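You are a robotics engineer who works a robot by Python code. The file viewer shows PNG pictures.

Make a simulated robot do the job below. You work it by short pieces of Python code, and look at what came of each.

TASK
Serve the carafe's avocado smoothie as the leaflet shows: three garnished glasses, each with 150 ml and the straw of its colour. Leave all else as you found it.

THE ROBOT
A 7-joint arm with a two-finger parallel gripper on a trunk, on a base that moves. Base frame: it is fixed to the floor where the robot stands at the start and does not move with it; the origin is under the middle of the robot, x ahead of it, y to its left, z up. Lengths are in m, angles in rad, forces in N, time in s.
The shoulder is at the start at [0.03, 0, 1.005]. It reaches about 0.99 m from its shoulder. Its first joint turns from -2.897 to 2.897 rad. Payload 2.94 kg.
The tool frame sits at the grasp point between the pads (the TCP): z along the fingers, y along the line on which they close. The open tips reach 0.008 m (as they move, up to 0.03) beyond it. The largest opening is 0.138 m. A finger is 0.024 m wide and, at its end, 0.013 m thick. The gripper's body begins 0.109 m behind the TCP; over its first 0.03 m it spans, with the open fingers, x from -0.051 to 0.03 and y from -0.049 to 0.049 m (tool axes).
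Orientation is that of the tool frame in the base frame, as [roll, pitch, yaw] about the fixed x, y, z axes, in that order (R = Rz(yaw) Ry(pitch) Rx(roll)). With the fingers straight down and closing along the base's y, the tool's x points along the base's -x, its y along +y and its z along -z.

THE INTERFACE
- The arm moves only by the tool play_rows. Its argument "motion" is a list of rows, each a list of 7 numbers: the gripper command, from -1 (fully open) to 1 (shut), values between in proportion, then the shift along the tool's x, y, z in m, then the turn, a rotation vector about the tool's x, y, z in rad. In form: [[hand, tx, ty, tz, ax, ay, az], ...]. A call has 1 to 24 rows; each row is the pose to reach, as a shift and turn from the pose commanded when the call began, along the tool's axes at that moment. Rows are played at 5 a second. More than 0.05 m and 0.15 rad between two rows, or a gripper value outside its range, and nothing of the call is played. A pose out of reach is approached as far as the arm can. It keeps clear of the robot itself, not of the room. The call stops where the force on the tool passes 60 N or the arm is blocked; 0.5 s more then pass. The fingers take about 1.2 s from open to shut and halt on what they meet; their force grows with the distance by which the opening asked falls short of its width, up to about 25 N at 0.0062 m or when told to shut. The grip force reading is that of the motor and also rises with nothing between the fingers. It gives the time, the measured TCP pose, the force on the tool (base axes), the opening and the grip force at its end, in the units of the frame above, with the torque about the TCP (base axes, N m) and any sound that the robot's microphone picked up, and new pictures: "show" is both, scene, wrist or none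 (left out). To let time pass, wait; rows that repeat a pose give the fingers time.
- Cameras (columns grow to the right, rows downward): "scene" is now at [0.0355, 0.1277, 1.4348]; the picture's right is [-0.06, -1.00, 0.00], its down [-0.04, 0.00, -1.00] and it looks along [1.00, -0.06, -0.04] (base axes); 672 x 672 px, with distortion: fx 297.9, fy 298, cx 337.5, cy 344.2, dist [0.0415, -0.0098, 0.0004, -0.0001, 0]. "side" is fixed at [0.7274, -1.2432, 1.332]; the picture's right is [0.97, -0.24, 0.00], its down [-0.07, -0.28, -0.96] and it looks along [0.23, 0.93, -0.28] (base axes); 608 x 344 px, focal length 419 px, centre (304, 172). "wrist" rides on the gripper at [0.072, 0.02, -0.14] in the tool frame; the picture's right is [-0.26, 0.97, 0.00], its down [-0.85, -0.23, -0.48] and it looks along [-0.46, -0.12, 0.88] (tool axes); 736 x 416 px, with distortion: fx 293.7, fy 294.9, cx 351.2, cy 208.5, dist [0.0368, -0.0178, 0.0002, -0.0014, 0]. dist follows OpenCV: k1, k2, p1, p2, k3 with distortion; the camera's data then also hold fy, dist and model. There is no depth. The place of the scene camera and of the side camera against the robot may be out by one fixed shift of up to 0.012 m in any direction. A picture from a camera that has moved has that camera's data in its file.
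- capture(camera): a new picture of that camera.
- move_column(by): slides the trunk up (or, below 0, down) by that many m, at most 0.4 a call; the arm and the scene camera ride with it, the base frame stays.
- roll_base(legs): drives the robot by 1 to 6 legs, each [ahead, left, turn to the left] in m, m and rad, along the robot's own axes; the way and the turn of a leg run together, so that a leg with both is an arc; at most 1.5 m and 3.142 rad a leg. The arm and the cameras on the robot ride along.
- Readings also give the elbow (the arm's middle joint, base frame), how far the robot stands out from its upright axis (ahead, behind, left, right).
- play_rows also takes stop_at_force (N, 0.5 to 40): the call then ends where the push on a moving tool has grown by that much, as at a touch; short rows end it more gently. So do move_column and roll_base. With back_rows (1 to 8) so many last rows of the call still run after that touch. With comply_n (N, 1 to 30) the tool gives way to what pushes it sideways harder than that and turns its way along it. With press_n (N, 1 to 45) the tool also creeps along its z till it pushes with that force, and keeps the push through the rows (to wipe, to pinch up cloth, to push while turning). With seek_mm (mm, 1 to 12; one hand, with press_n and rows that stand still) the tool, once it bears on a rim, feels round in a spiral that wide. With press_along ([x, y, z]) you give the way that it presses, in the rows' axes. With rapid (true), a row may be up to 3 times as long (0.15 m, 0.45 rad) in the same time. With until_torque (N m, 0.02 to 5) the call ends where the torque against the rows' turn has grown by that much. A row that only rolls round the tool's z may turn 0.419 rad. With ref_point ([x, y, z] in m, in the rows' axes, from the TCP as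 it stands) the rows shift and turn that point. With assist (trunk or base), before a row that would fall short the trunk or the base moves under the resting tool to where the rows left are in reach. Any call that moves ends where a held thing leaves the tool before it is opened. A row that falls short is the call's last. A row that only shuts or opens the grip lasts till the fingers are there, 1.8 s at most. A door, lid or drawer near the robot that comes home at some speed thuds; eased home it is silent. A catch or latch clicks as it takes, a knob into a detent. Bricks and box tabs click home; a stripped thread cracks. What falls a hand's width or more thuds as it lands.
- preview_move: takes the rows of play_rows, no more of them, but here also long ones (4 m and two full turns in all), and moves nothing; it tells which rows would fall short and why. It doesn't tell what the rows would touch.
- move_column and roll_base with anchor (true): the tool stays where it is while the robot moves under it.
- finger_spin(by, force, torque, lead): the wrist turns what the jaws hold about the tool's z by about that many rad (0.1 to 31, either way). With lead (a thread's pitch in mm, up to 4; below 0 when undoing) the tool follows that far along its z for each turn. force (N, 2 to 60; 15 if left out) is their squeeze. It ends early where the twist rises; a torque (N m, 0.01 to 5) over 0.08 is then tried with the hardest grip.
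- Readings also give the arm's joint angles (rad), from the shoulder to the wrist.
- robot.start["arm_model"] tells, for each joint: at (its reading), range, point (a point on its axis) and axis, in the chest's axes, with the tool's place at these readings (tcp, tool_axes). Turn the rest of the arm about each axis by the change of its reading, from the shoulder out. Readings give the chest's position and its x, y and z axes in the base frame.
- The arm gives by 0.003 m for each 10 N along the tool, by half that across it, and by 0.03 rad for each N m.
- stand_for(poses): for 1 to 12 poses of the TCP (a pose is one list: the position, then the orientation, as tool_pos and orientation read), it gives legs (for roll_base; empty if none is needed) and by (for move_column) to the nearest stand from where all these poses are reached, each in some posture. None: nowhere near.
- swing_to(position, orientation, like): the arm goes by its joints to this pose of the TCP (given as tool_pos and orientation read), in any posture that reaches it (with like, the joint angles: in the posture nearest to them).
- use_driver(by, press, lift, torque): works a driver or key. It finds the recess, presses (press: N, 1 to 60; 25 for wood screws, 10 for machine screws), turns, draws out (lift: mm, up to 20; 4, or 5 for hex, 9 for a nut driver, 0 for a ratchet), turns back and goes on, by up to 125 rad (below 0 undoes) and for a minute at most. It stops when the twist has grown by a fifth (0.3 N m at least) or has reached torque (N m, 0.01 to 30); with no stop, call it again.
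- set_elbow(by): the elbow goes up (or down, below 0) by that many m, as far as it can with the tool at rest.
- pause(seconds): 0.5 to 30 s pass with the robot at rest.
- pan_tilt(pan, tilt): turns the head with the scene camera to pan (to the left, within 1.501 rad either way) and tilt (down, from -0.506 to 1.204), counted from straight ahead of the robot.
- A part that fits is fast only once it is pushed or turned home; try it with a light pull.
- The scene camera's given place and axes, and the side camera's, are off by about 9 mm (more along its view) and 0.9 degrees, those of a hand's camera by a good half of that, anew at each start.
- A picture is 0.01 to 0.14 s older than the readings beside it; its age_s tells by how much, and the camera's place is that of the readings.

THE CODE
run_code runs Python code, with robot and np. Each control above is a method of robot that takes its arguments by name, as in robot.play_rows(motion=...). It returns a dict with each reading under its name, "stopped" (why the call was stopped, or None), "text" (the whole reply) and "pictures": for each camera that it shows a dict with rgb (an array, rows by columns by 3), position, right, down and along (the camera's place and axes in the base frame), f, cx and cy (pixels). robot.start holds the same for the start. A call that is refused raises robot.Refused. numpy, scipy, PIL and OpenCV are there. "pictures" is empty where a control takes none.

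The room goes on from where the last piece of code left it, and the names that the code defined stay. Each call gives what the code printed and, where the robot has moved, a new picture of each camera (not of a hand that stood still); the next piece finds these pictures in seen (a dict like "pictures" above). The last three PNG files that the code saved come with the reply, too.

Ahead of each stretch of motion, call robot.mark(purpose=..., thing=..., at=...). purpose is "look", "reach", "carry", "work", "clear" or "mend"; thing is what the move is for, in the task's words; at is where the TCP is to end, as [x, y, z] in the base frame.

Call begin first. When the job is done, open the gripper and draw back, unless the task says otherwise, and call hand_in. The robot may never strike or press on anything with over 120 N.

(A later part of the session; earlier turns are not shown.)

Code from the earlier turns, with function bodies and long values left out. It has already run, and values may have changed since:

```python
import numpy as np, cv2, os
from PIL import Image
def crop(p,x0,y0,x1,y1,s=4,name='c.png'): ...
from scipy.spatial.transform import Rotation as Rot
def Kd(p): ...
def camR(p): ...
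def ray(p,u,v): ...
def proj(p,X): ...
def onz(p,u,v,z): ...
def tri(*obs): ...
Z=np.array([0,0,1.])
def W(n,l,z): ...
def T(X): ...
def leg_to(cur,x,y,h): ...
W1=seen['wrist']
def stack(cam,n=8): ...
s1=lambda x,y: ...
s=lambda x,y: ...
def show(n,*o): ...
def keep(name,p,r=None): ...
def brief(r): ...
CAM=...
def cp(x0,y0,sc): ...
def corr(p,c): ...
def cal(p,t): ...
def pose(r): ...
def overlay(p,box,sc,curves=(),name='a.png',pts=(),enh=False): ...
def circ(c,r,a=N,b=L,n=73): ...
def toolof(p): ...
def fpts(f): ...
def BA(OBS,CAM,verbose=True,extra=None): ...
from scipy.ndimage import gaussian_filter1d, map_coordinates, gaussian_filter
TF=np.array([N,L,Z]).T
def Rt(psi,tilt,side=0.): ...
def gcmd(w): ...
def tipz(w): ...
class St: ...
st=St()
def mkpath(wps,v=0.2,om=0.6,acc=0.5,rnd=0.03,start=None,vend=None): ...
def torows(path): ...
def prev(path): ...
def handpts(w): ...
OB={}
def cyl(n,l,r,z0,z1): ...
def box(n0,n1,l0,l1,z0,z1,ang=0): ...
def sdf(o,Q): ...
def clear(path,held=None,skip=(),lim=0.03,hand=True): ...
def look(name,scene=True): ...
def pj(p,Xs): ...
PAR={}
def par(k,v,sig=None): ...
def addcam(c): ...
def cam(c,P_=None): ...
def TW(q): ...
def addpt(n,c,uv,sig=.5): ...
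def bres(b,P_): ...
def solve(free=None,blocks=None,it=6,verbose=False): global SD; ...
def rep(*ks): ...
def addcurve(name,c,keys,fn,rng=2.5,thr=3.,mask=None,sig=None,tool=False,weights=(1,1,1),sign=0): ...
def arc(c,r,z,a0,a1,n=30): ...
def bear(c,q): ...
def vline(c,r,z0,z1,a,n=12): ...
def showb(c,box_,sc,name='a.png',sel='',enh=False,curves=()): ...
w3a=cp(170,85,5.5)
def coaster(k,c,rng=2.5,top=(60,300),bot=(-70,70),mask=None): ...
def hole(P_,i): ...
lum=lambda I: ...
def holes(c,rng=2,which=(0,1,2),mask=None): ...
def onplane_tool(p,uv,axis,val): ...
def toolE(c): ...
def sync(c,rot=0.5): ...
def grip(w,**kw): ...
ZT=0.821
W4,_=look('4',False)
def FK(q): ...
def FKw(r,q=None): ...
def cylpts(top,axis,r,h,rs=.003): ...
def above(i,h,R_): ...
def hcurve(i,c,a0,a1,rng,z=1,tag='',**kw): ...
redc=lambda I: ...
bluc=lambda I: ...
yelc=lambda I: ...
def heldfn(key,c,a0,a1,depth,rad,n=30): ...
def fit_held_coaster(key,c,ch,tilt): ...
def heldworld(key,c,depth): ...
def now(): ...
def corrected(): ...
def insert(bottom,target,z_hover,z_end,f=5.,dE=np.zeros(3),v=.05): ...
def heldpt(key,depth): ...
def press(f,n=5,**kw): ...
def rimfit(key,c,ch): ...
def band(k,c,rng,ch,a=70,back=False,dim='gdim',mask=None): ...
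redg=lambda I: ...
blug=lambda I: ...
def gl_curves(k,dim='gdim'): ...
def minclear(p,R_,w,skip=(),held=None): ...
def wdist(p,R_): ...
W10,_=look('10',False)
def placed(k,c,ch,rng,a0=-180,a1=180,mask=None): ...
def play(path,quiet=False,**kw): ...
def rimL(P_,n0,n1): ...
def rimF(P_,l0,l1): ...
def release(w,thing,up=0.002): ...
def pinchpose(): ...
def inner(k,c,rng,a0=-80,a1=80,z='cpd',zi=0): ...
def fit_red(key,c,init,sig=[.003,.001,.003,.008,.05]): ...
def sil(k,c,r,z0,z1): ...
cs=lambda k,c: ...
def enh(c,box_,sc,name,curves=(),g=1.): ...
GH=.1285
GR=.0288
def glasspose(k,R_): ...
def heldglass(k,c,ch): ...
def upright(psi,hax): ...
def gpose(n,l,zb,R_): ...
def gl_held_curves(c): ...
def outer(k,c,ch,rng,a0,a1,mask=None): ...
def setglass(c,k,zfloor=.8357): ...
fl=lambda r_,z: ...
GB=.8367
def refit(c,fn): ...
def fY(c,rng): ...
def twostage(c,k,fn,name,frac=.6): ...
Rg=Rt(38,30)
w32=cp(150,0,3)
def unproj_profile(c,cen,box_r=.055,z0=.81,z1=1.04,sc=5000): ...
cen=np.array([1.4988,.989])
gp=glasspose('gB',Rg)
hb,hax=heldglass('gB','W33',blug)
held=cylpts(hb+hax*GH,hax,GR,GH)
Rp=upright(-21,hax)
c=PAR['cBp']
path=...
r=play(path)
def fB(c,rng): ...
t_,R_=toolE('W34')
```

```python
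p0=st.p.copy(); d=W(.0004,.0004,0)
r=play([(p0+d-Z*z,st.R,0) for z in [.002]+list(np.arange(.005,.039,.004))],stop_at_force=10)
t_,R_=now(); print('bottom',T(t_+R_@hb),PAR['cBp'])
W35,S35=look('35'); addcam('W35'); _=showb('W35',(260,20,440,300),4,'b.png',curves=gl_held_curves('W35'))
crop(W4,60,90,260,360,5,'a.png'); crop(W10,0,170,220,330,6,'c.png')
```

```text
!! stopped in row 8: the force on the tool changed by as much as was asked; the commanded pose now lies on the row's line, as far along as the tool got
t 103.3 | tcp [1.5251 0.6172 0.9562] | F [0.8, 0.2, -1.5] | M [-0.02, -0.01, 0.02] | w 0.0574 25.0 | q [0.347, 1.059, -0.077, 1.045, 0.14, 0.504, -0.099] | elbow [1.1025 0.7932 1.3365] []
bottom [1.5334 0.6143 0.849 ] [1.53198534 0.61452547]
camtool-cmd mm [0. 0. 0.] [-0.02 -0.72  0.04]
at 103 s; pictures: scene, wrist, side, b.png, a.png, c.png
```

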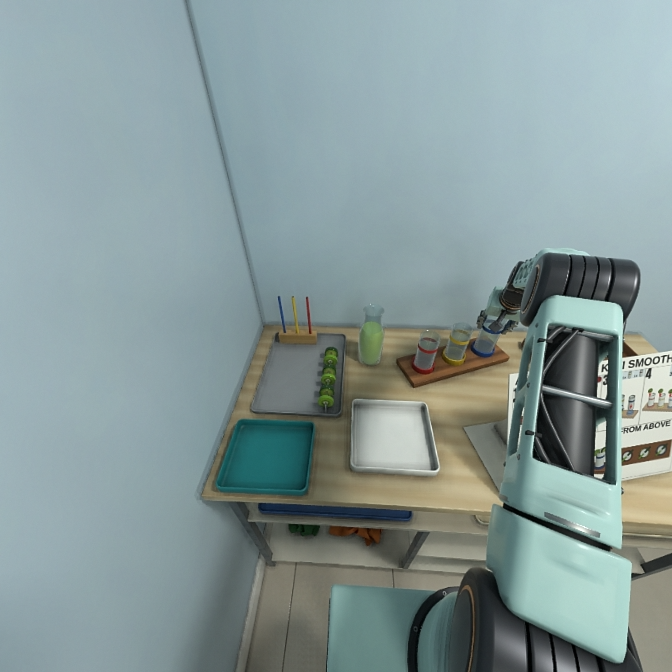

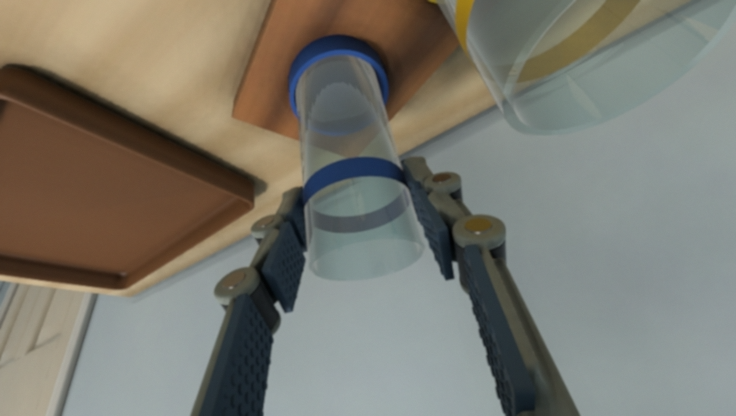

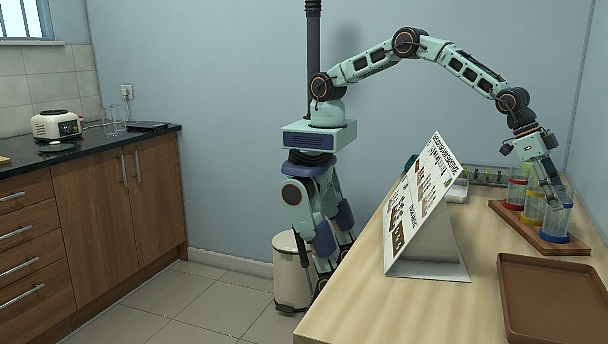

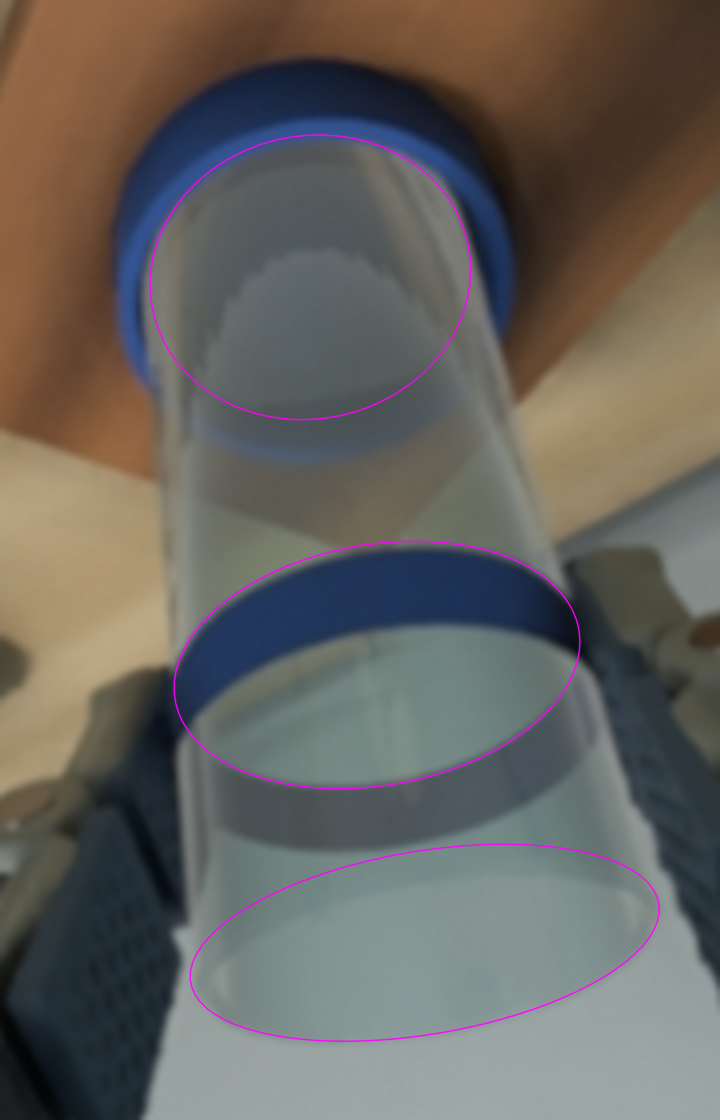

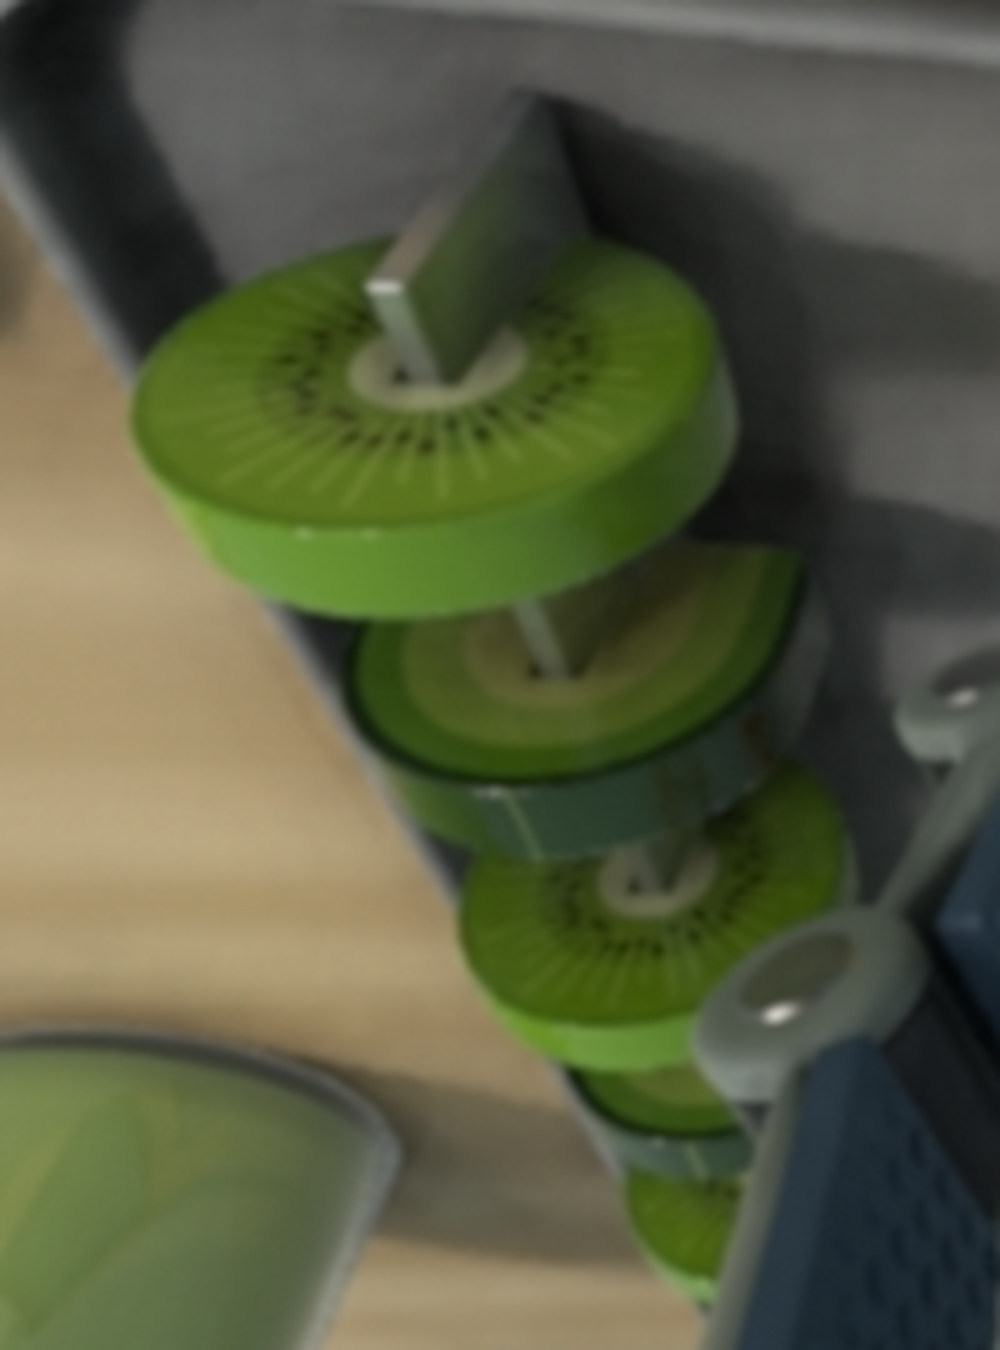

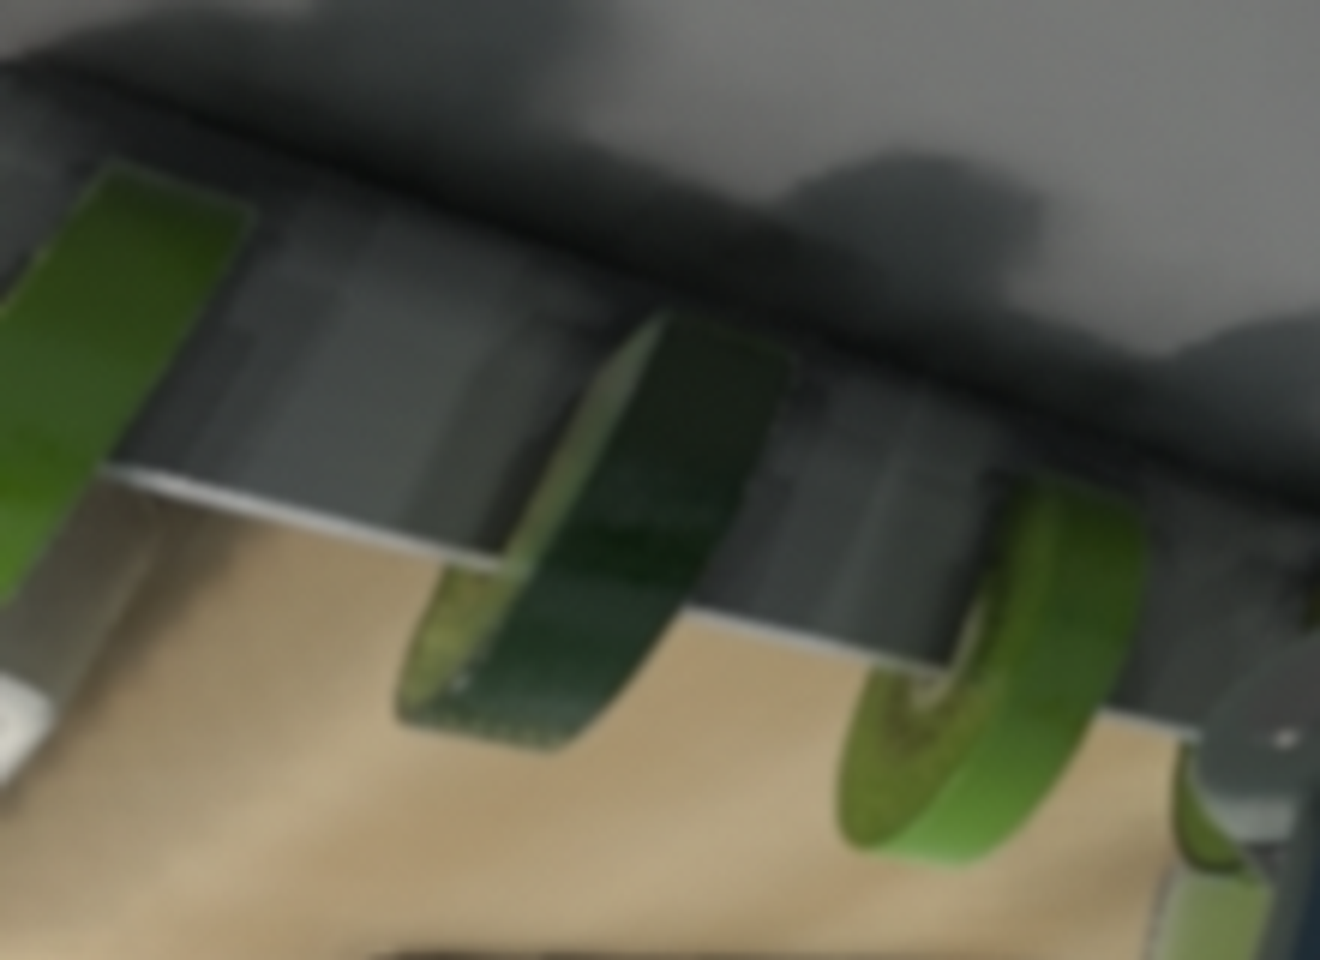

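```python
def fit_held_glass(key,c,ch,init):
    par(key,init,[.004,.001,.004,.005,.06]); t_,R_=toolof(CAM[c][1]); cpos=R_.T@(corr(CAM[c][1],PAR['C_wrist'])['position']-t_)
    d1,d2=.9532-PAR['gdim'][1],.9532-PAR['gdim'][2]
    def silfn(sg):
        def fn(P_):
            h=P_[key]; Rh=Rot.from_rotvec([h[3],h[4],0]).as_matrix(); v=Rh.T@(cpos-h[:3]); a=np.arctan2(v[1],v[0])+sg*np.arccos(.0287/np.hypot(v[0],v[1]))
            z=np.linspace(.06,.118,20)[:,None]; return t_+(h[:3]+Rh[:,2]*z+.0287*(np.cos(a)*Rh[:,0]+np.sin(a)*Rh[:,1]))@R_.T
        return fn
    for rng in(3,2,1.5):
        for j,dd in enumerate((d1,d2)):
            addcurve(key+'n%d'%j,c,[key],heldfn(key,c,-52,72,lambda P_,dd=dd:dd,lambda P_:.029),rng,weights=ch,tool=True)
            addcurve(key+'f%d'%j,c,[key],heldfn(key,c,150,230,lambda P_,dd=dd:dd,lambda P_:.029),rng,weights=lum,tool=True,thr=1)
        for sg in(1,-1): addcurve(key+'s%d'%sg,c,[key],silfn(sg),rng,tool=True,thr=1,sig=.5)
        addcurve(key+'r',c,[key],heldfn(key,c,150,230,lambda P_:0,lambda P_:.0283),rng,weights=lum,tool=True,thr=.5)
        solve([key])
    rep(key); print(heldworld(key,c,GH))
init=np.r_[hb+hax*GH,0,np.arctan2(-hax[0],-hax[2])]; print(init)
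refit('W35',lambda c,rng:hcurve(2,c,-65,65,rng,weights=lambda I:I[...,0]-I[...,2]*.5))
fit_held_glass('hg34','W34',blug,init); fit_held_glass('hg35','W35',blug,init)
par('cB35',PAR['cBp']); inner('cB35','W35',2,-75,75); placed('cB35','W35',lum,2,-70,70); solve(['cB35']); rep('cB35','cBp')
_=showb('W35',(260,20,440,300),4,'b.png')
```

```text
[-1.79098514e-02 -1.40193666e-04 -1.42203957e-02  0.00000000e+00
  5.25116777e-01]
hg34 [-0.0173, -0.0, -0.0159, -0.0003, 0.5262] sd mm [0.1, 0.1, 0.2, 1.8, 2.1]
(array([1.5298, 0.614 , 0.8635]), array([ 0.31, -0.09]))
hg35 [-0.0189, 0.0002, -0.0153, 0.002, 0.5632] sd mm [0.1, 0.1, 0.2, 1.7, 2.0]
(array([1.5286, 0.6155, 0.8504]), array([-1.37,  0.66]))
cB35 [1.5317, 0.6151] sd mm [0.1, 0.1]
cBp [1.532, 0.6145] sd mm
at 103 s; pictures: b.png
```

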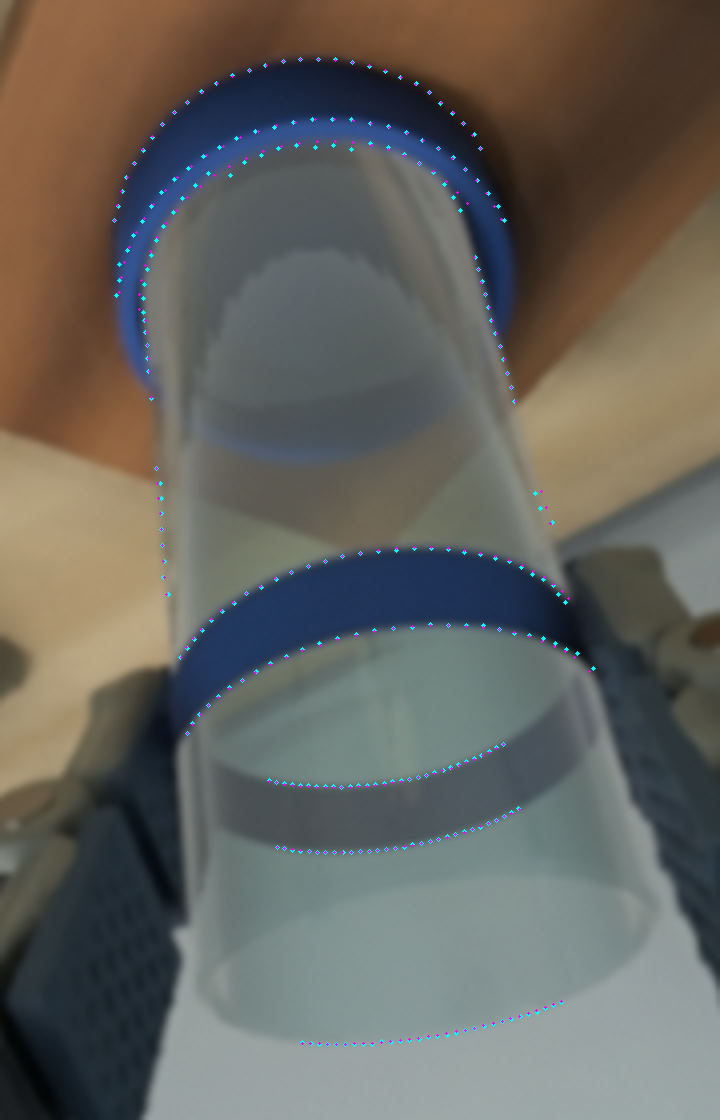

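```python
robot.mark(purpose='mend',thing='blue glass',at=list(st.p-Z*.013))
t_,R_=toolE('W35'); h=PAR['hg35']; Rh=Rot.from_rotvec([h[3],h[4],0]).as_matrix(); hb=h[:3]+Rh[:,2]*GH; hax=-Rh[:,2]
Q=Rot.from_rotvec(np.cross(R_@hax,Z)).as_matrix()
b=t_+Q@R_@hb; d=W(*PAR['cB35'],T(b)[2])-b; print(d@TF*1000)
p0=st.p.copy(); Rn=Q@st.R
r=play([(p0+d+Z*.002,Rn,0)]+[(p0+d-Z*z,Rn,0) for z in(.001,.004,.008,.012,.016,.02,.024)],stop_at_force=10)
t_,R_=now(); print('bottom',T(t_+R_@hb),PAR['cBp'])
W36,S36=look('36'); addcam('W36'); refit('W36',lambda c,rng:hcurve(2,c,-65,65,rng,weights=lambda I:I[...,0]-I[...,2]*.5))
fit_held_glass('hg36','W36',blug,PAR['hg35']); _=showb('W36',(260,20,440,300),4,'b.png')
```

```text
[0.63175979 0.78427001 0.01612891]
!! stopped in row 8: the force on the tool changed by as much as was asked; the commanded pose now lies on the row's line, as far along as the tool got
t 105.5 | tcp [1.524  0.62   0.9439] | F [0.4, 0.5, 2.2] | M [0.03, 0.02, 0.02] | w 0.0574 25.0 | q [0.347, 1.065, -0.068, 1.087, 0.141, 0.431, -0.105] | elbow [1.1047 0.7946 1.3376] []
bottom [1.5319 0.6156 0.8379] [1.53198534 0.61452547]
camtool-cmd mm [0. 0. 0.] [ 0.06 -0.74  0.06]
hg36 [-0.0188, 0.0003, -0.0155, 0.0035, 0.5658] sd mm [0.1, 0.1, 0.2, 1.8, 2.0]
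(array([1.5304, 0.6159, 0.8375]), array([-0.18,  0.09]))
at 106 s; pictures: scene, wrist, side, b.png
```

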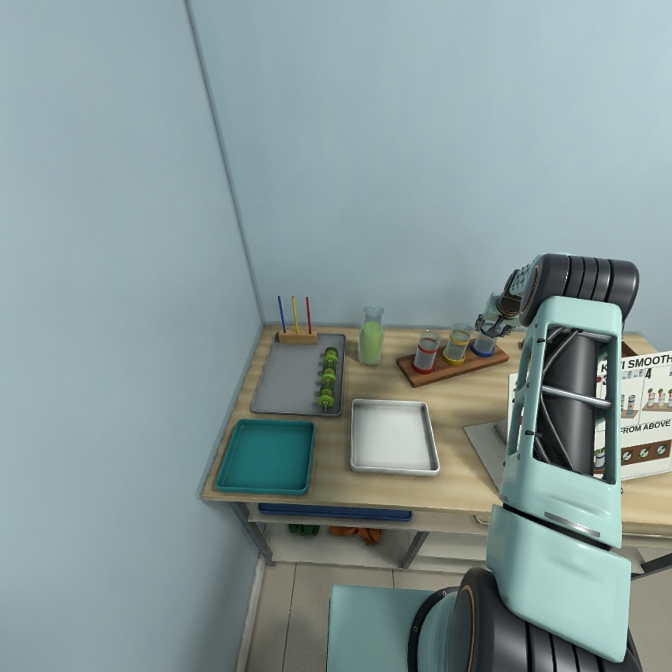

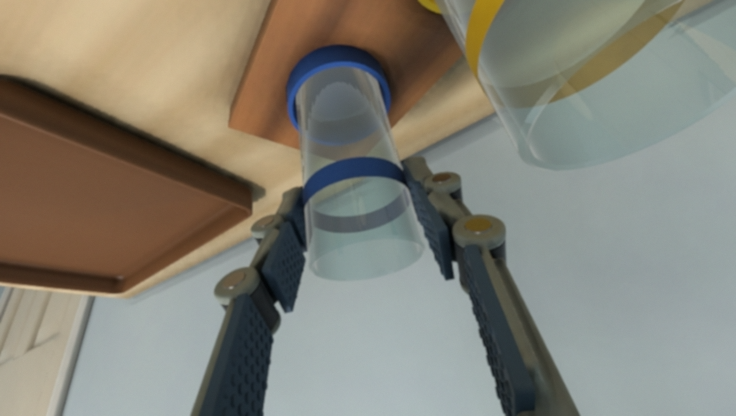

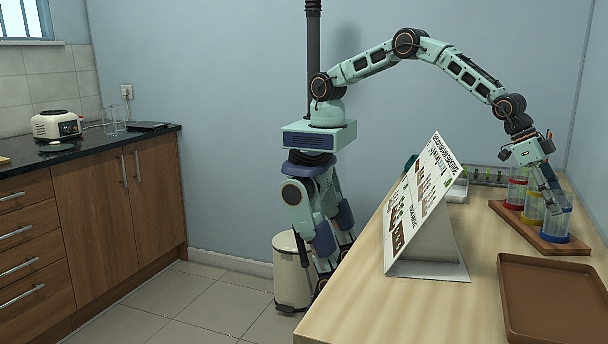

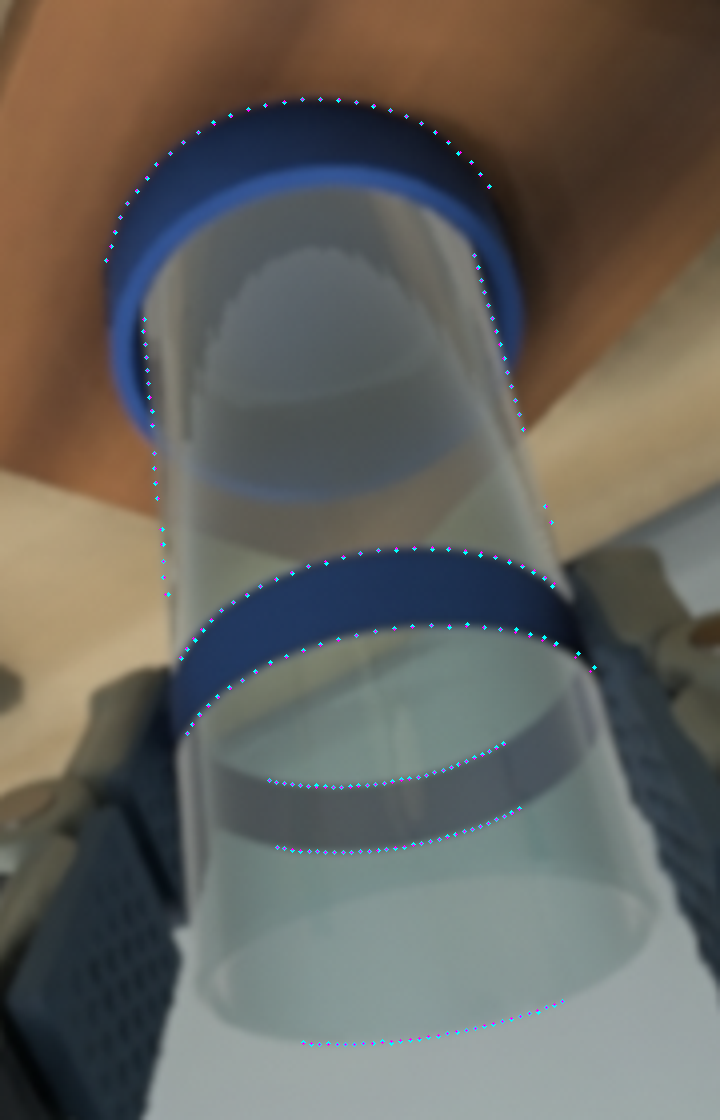

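```python
par('rail',[1.1205,.860,0.,1.27])  # l at n=1.29, top z, slope, front n
for i in range(6): par('s%d'%i,[1.2875+.0405*i,1.1205,.858])
par('kd',[.025,.0105]); par('ad',[.025,.0105])
def sdim(i): return 'kd' if i%2==0 else 'ad'
def sarc(P_,i,face,a0,a1,n=30):
    c=P_['s%d'%i]; r_,t=P_[sdim(i)]; a=np.radians(np.linspace(a0,a1,n)); return TW(np.c_[np.full(n,c[0]+face*t/2),c[1]+r_*np.sin(a),c[2]+r_*np.cos(a)])
def railtop(P_,n0,n1): q=P_['rail']; n=np.linspace(n0,n1,12); return TW(np.c_[n,q[0]+q[2]*(n-1.29),np.full(12,q[1])])
def scurves(): return [sarc(PAR,i,f,-180,180,60) for i in range(6) for f in(-1,1)]+[railtop(PAR,1.27,1.51)]
for c in('W4','W23','W28'): addcam(c)
w4c=cp(60,90,5); w10c=cp(0,170,6)
X_,e=tri((cam('W4'),*w4c(387,288)),(cam('W3'),*w3a(273,216)),(cam('W9'),34,192)); print('rail front top',T(X_),e)
def fine(c,box_,sc): return overlay(cam(c),box_,sc,scurves(),None)
Image.fromarray(np.hstack([fine('W4',(70,100,250,370),4),fine('W23',(120,0,300,270),4)])).save('a.png')
Image.fromarray(np.vstack([fine('W9',(20,150,260,290),5),fine('W10',(0,180,240,320),5)])).save('b.png')
```

```text
rail front top [1.2732 1.1197 0.8562] [0.0002, 0.0004, 0.0005]
at 106 s; pictures: a.png, b.png
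```

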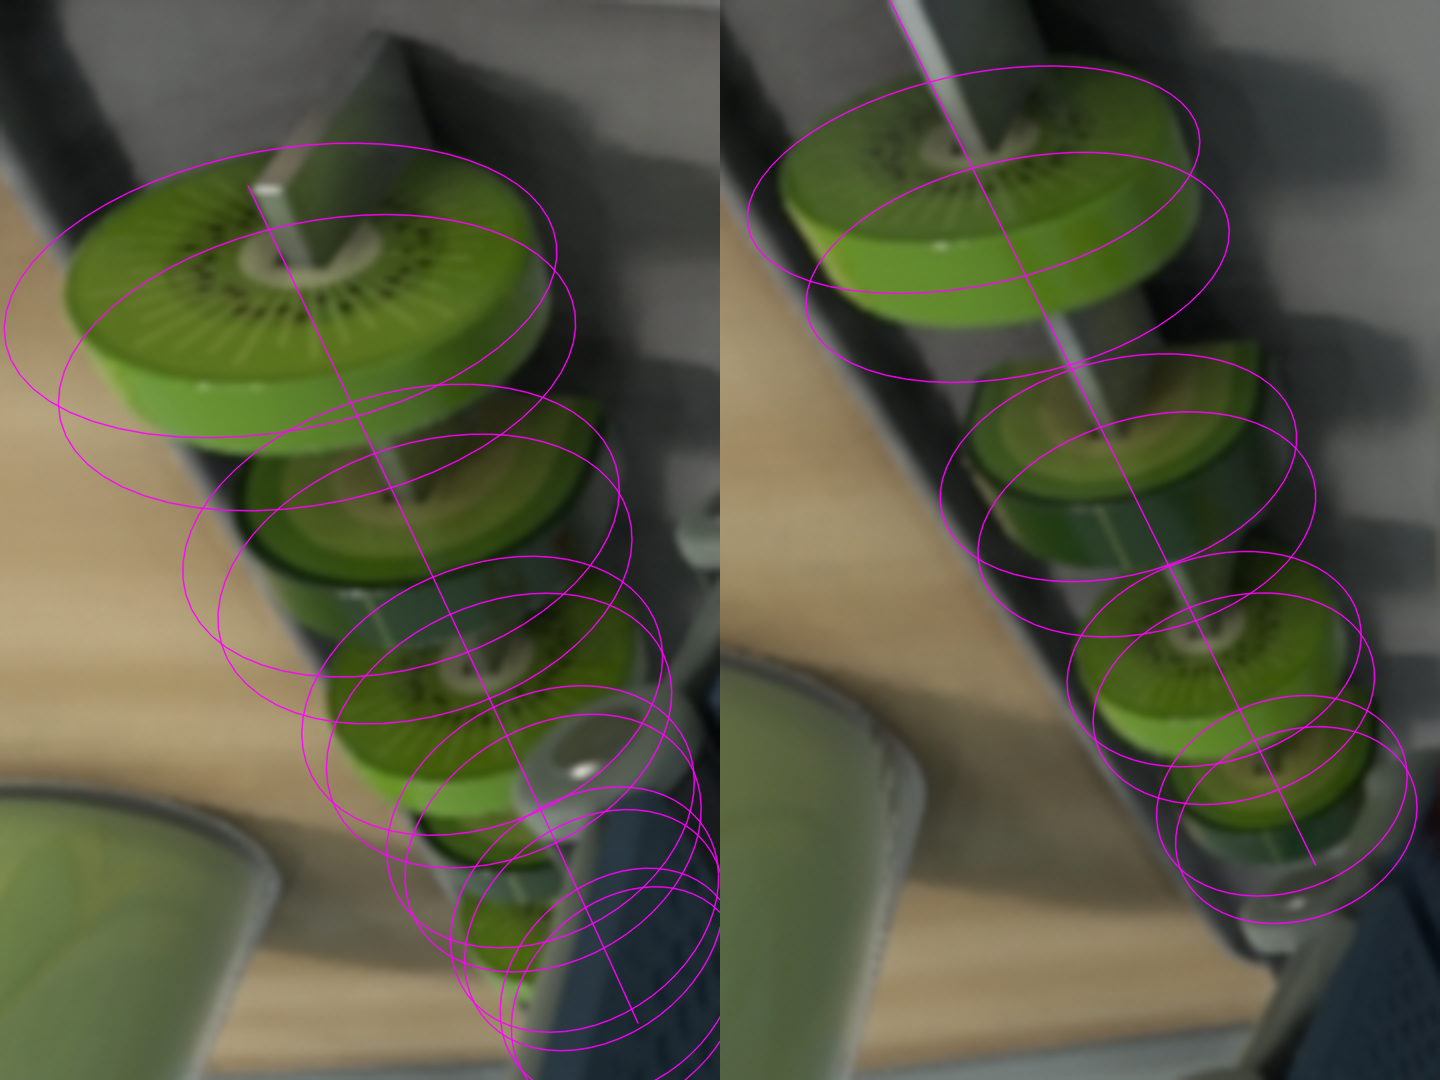

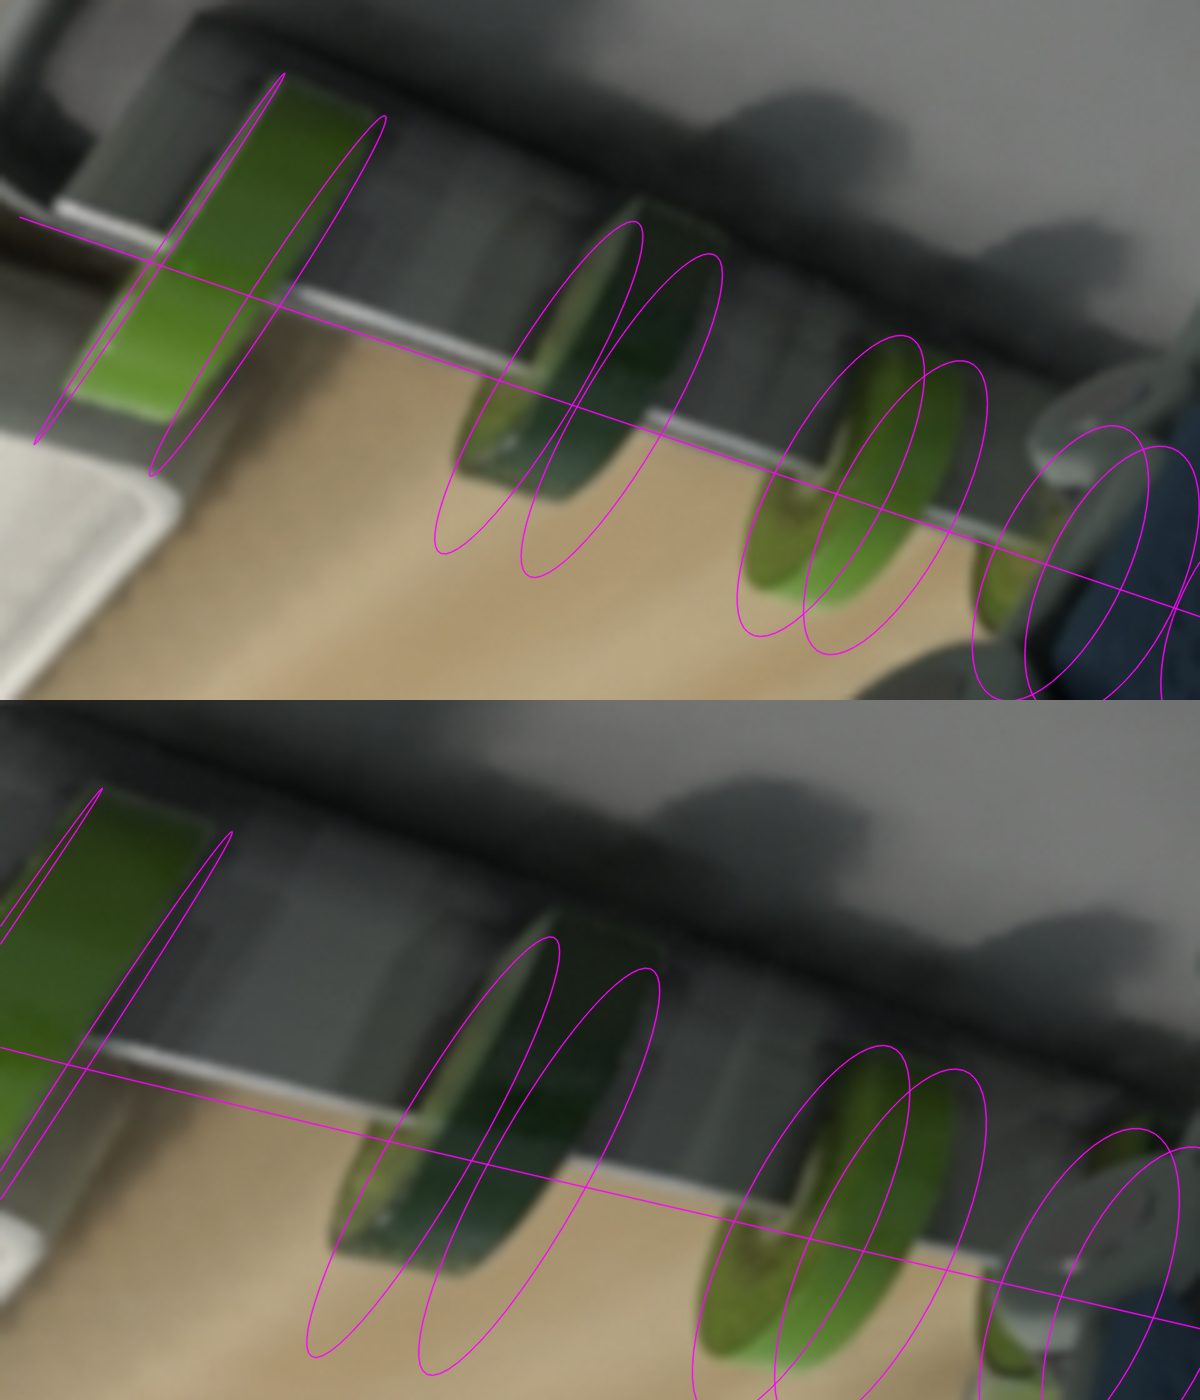

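```python
for i in range(6): PAR['s%d'%i]=np.array([1.2885+.040*i,1.1197,.8555 if i%2==0 else .8505])
PAR['kd']=np.array([.022,.0105]); PAR['ad']=np.array([.0225,.0115]); PAR['rail']=np.array([1.1197,.8562,0,1.273])
grn=lambda I:I[...,1]-I[...,2]
def sfit(i,c,rng,front=(-100,100),back=(-60,60),mask=None):
    k='s%d'%i
    if front: addcurve(k+c+'F',c,[k,sdim(i)],lambda P_:sarc(P_,i,-1,*front),rng,mask=mask,thr=2)
    if back: addcurve(k+c+'B',c,[k,sdim(i)],lambda P_:sarc(P_,i,1,*back),rng,mask=mask,thr=2)
skeys=['s%d'%i for i in range(6)]+['kd','ad']
for rng in(4,2.5,1.5):
    sfit(0,'W4',rng,(-150,150)); sfit(0,'W3',rng,(-150,150)); sfit(1,'W4',rng,(-70,100)); sfit(1,'W3',rng,(-70,100)); sfit(2,'W4',rng,(-90,20),(-60,0))
    for c in('W22','W23'):
        sfit(2,c,rng,(-150,150)); sfit(3,c,rng,(-90,100)); sfit(4,c,rng,(-100,110)); sfit(5,c,rng,(-60,60),(-50,30))
    for c in('W27','W28'): sfit(4,c,rng,(-150,150)); sfit(5,c,rng,(-90,100))
    sfit(0,'W9',rng,None,(-20,130))
    for c in('W9','W10'):
        sfit(1,c,rng,(-90,-10),(0,100)); sfit(2,c,rng,(-100,-10),(0,120))
    solve(skeys if rng>3 else None)
rep(*skeys)
Image.fromarray(np.hstack([fine('W4',(70,100,250,370),4),fine('W23',(120,0,300,270),4)])).save('a.png')
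Image.fromarray(np.vstack([fine('W9',(20,150,260,290),5),fine('W28',(100,20,340,160),5)])).save('b.png')
_=enh('W35',(430,0,736,150),4.5,'c.png',g=1.5)
```

```text
s0 [1.2876, 1.1201, 0.8535] sd mm [0.5, 0.3, 0.8]
s1 [1.3271, 1.1201, 0.8503] sd mm [0.5, 0.3, 0.8]
s2 [1.3673, 1.1193, 0.8536] sd mm [0.5, 0.3, 0.8]
s3 [1.4053, 1.1192, 0.8516] sd mm [0.8, 0.5, 1.2]
s4 [1.4474, 1.1182, 0.8536] sd mm [0.6, 0.3, 0.9]
s5 [1.4875, 1.1168, 0.849] sd mm [0.8, 0.4, 0.9]
kd [0.0219, 0.0099] sd mm [0.1, 0.1]
ad [0.0214, 0.0121] sd mm [0.1, 0.1]
code11:13: RuntimeWarning: invalid value encountered in cast
  cv2.polylines(im,[(f(c)*16).round().astype(np.int32)],False,(255,0,255),1,cv2.LINE_AA,4)
at 106 s; pictures: a.png, b.png, c.png
```

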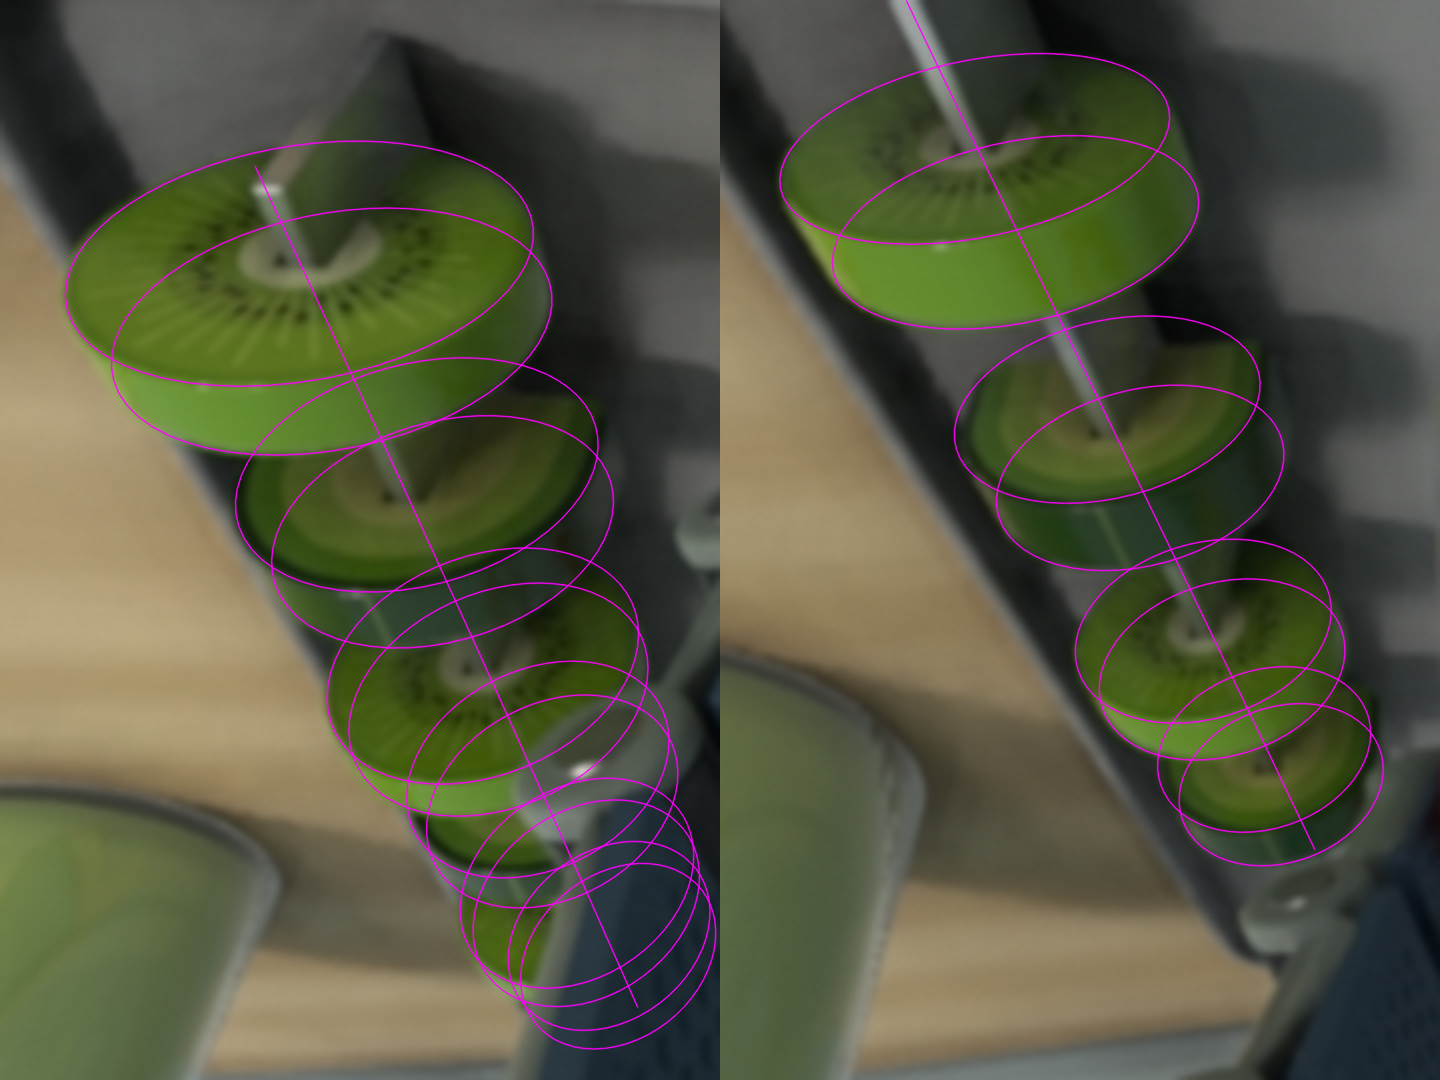

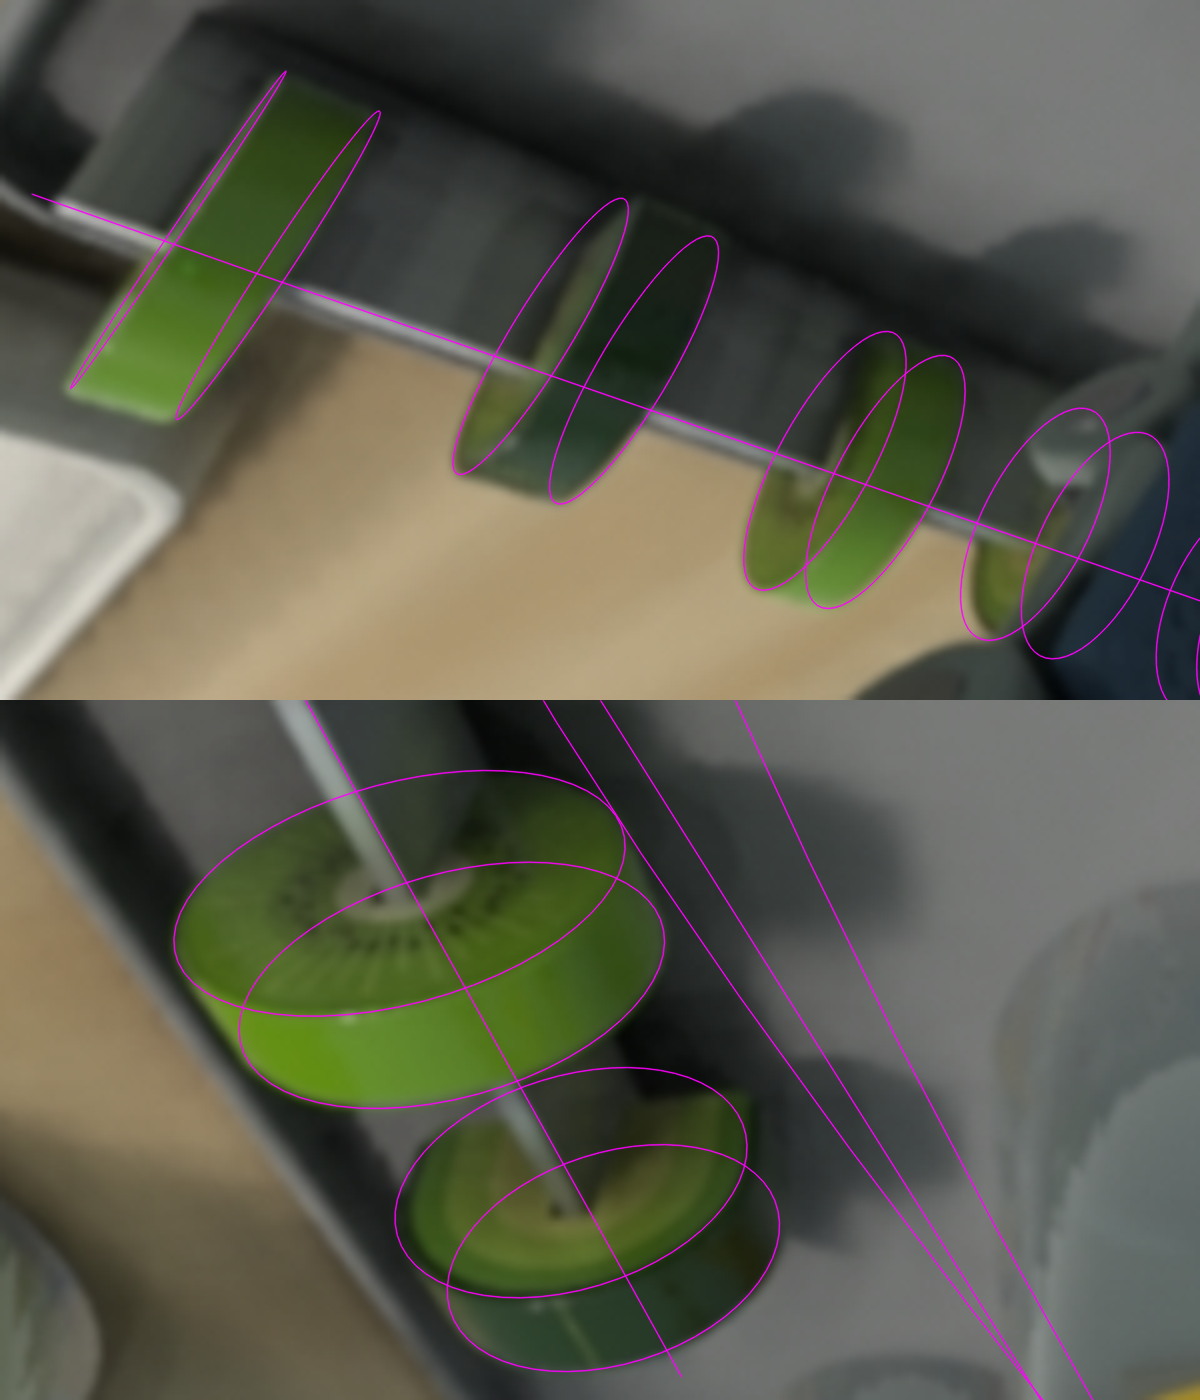

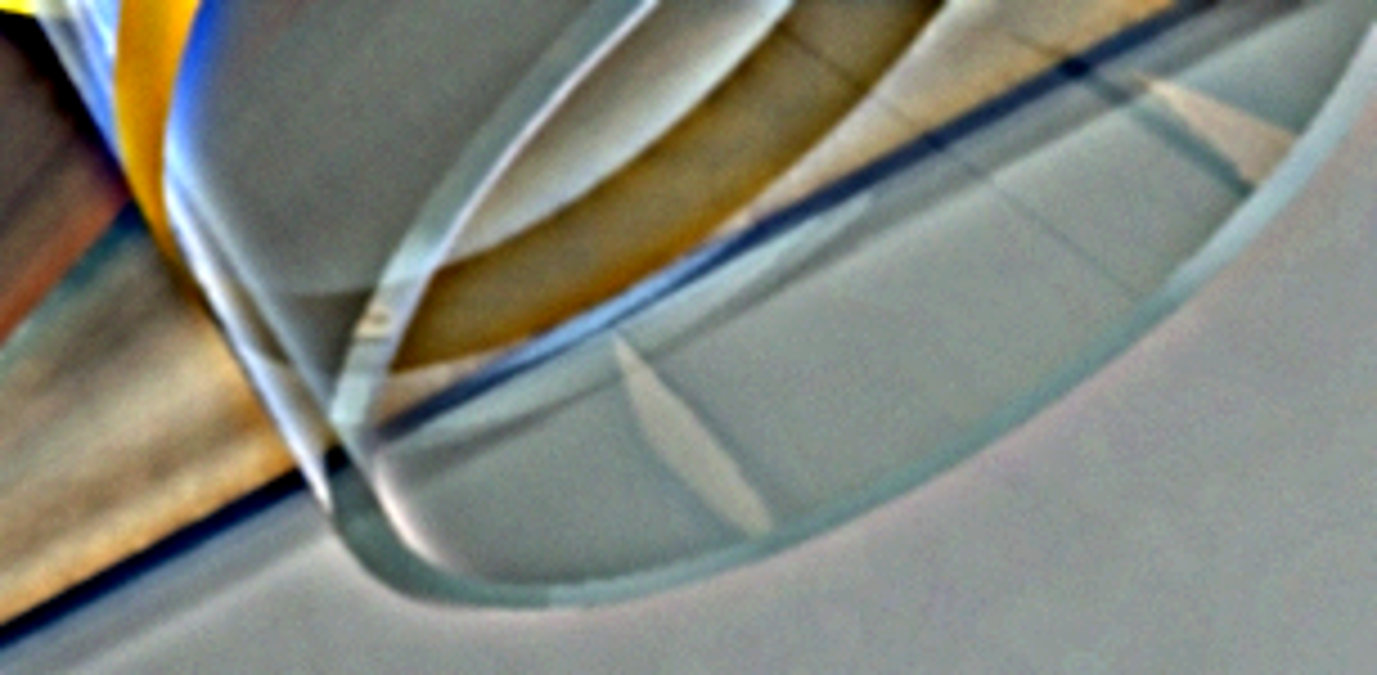

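```python
PAR['rail']=np.array([1.1199,.8558,-.011,1.273])
par('pR',[1.4515,.822]); par('pY',[1.494,.718]); par('pB',[1.531,.6155]); par('pdim',[.029,.9234,.935,.9655]); par('rim',[.0287,.026])
def rimc(k,c,rng,a0,a1,j,thr=1,mask=None,**kw):
    b=bear(c,PAR[k]); return addcurve(k+c+'rim%d_%d'%(j,a0),c,[k,'pdim','rim'],lambda P_:arc(P_[k],P_['rim'][j],P_['pdim'][3],b+a0,b+a1,40),rng,thr=thr,mask=mask,**kw)
refit('W31',fY)
def pcurves(k): return [arc(PAR[k],r_,PAR['pdim'][3],0,360,120) for r_ in PAR['rim']]+[arc(PAR[k],.029,z,0,360,120) for z in PAR['pdim'][1:3]]
for rng in(6,4,2,1.5):
    for k,ch,cs_ in(('pR',redg,('W29','W31')),('pY',yelc,('W34','W35','W36'))):
        for c in cs_:
            b=bear(c,PAR[k])
            for j in(1,2):
                addcurve(k+c+'n%d'%j,c,[k,'pdim'],lambda P_,j=j,k=k,b=b:arc(P_[k],P_['pdim'][0],P_['pdim'][j],b+5,b+65),rng,weights=ch)
                addcurve(k+c+'f%d'%j,c,[k,'pdim'],lambda P_,j=j,k=k,b=b:arc(P_[k],P_['pdim'][0],P_['pdim'][j],b+135,b+200),rng,weights=ch,thr=1)
            if rng<5: rimc(k,c,min(rng,3),110,230,0)
            if rng<3: rimc(k,c,rng,110,230,1); rimc(k,c,rng,-10,70,0); rimc(k,c,rng,-10,70,1)
    for k,ch in(('pR',redg),('pY',yelc)): band(k,'S35',1.2,ch,a=55,dim='pdim')
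    solve(['pR','pY','pdim','rim'] if rng>1.6 else None)
rep('pR','pY','pdim','rim','cRp','cYp')
a=enh('W35',(430,0,736,150),4.5,None,pcurves('pY'),g=1.5); b=enh('W31',(430,0,736,180),4.5,None,pcurves('pR'),g=1.5); Image.fromarray(np.vstack([a,b])).save('a.png')
crop(W1,520,350,590,410,12,'b.png')
```

```text
pR [1.45, 0.821] sd mm [0.8, 0.5]
pY [1.4923, 0.7183] sd mm [0.9, 0.4]
pdim [0.0288, 0.9248, 0.9363, 0.9671] sd mm [0.2, 1.2, 1.1, 0.9]
rim [0.0268, 0.0262] sd mm [0.2, 0.2]
cRp [1.451, 0.8221] sd mm [0.5, 0.3]
cYp [1.4932, 0.7174] sd mm [0.5, 0.2]
at 106 s; pictures: a.png, b.png
```

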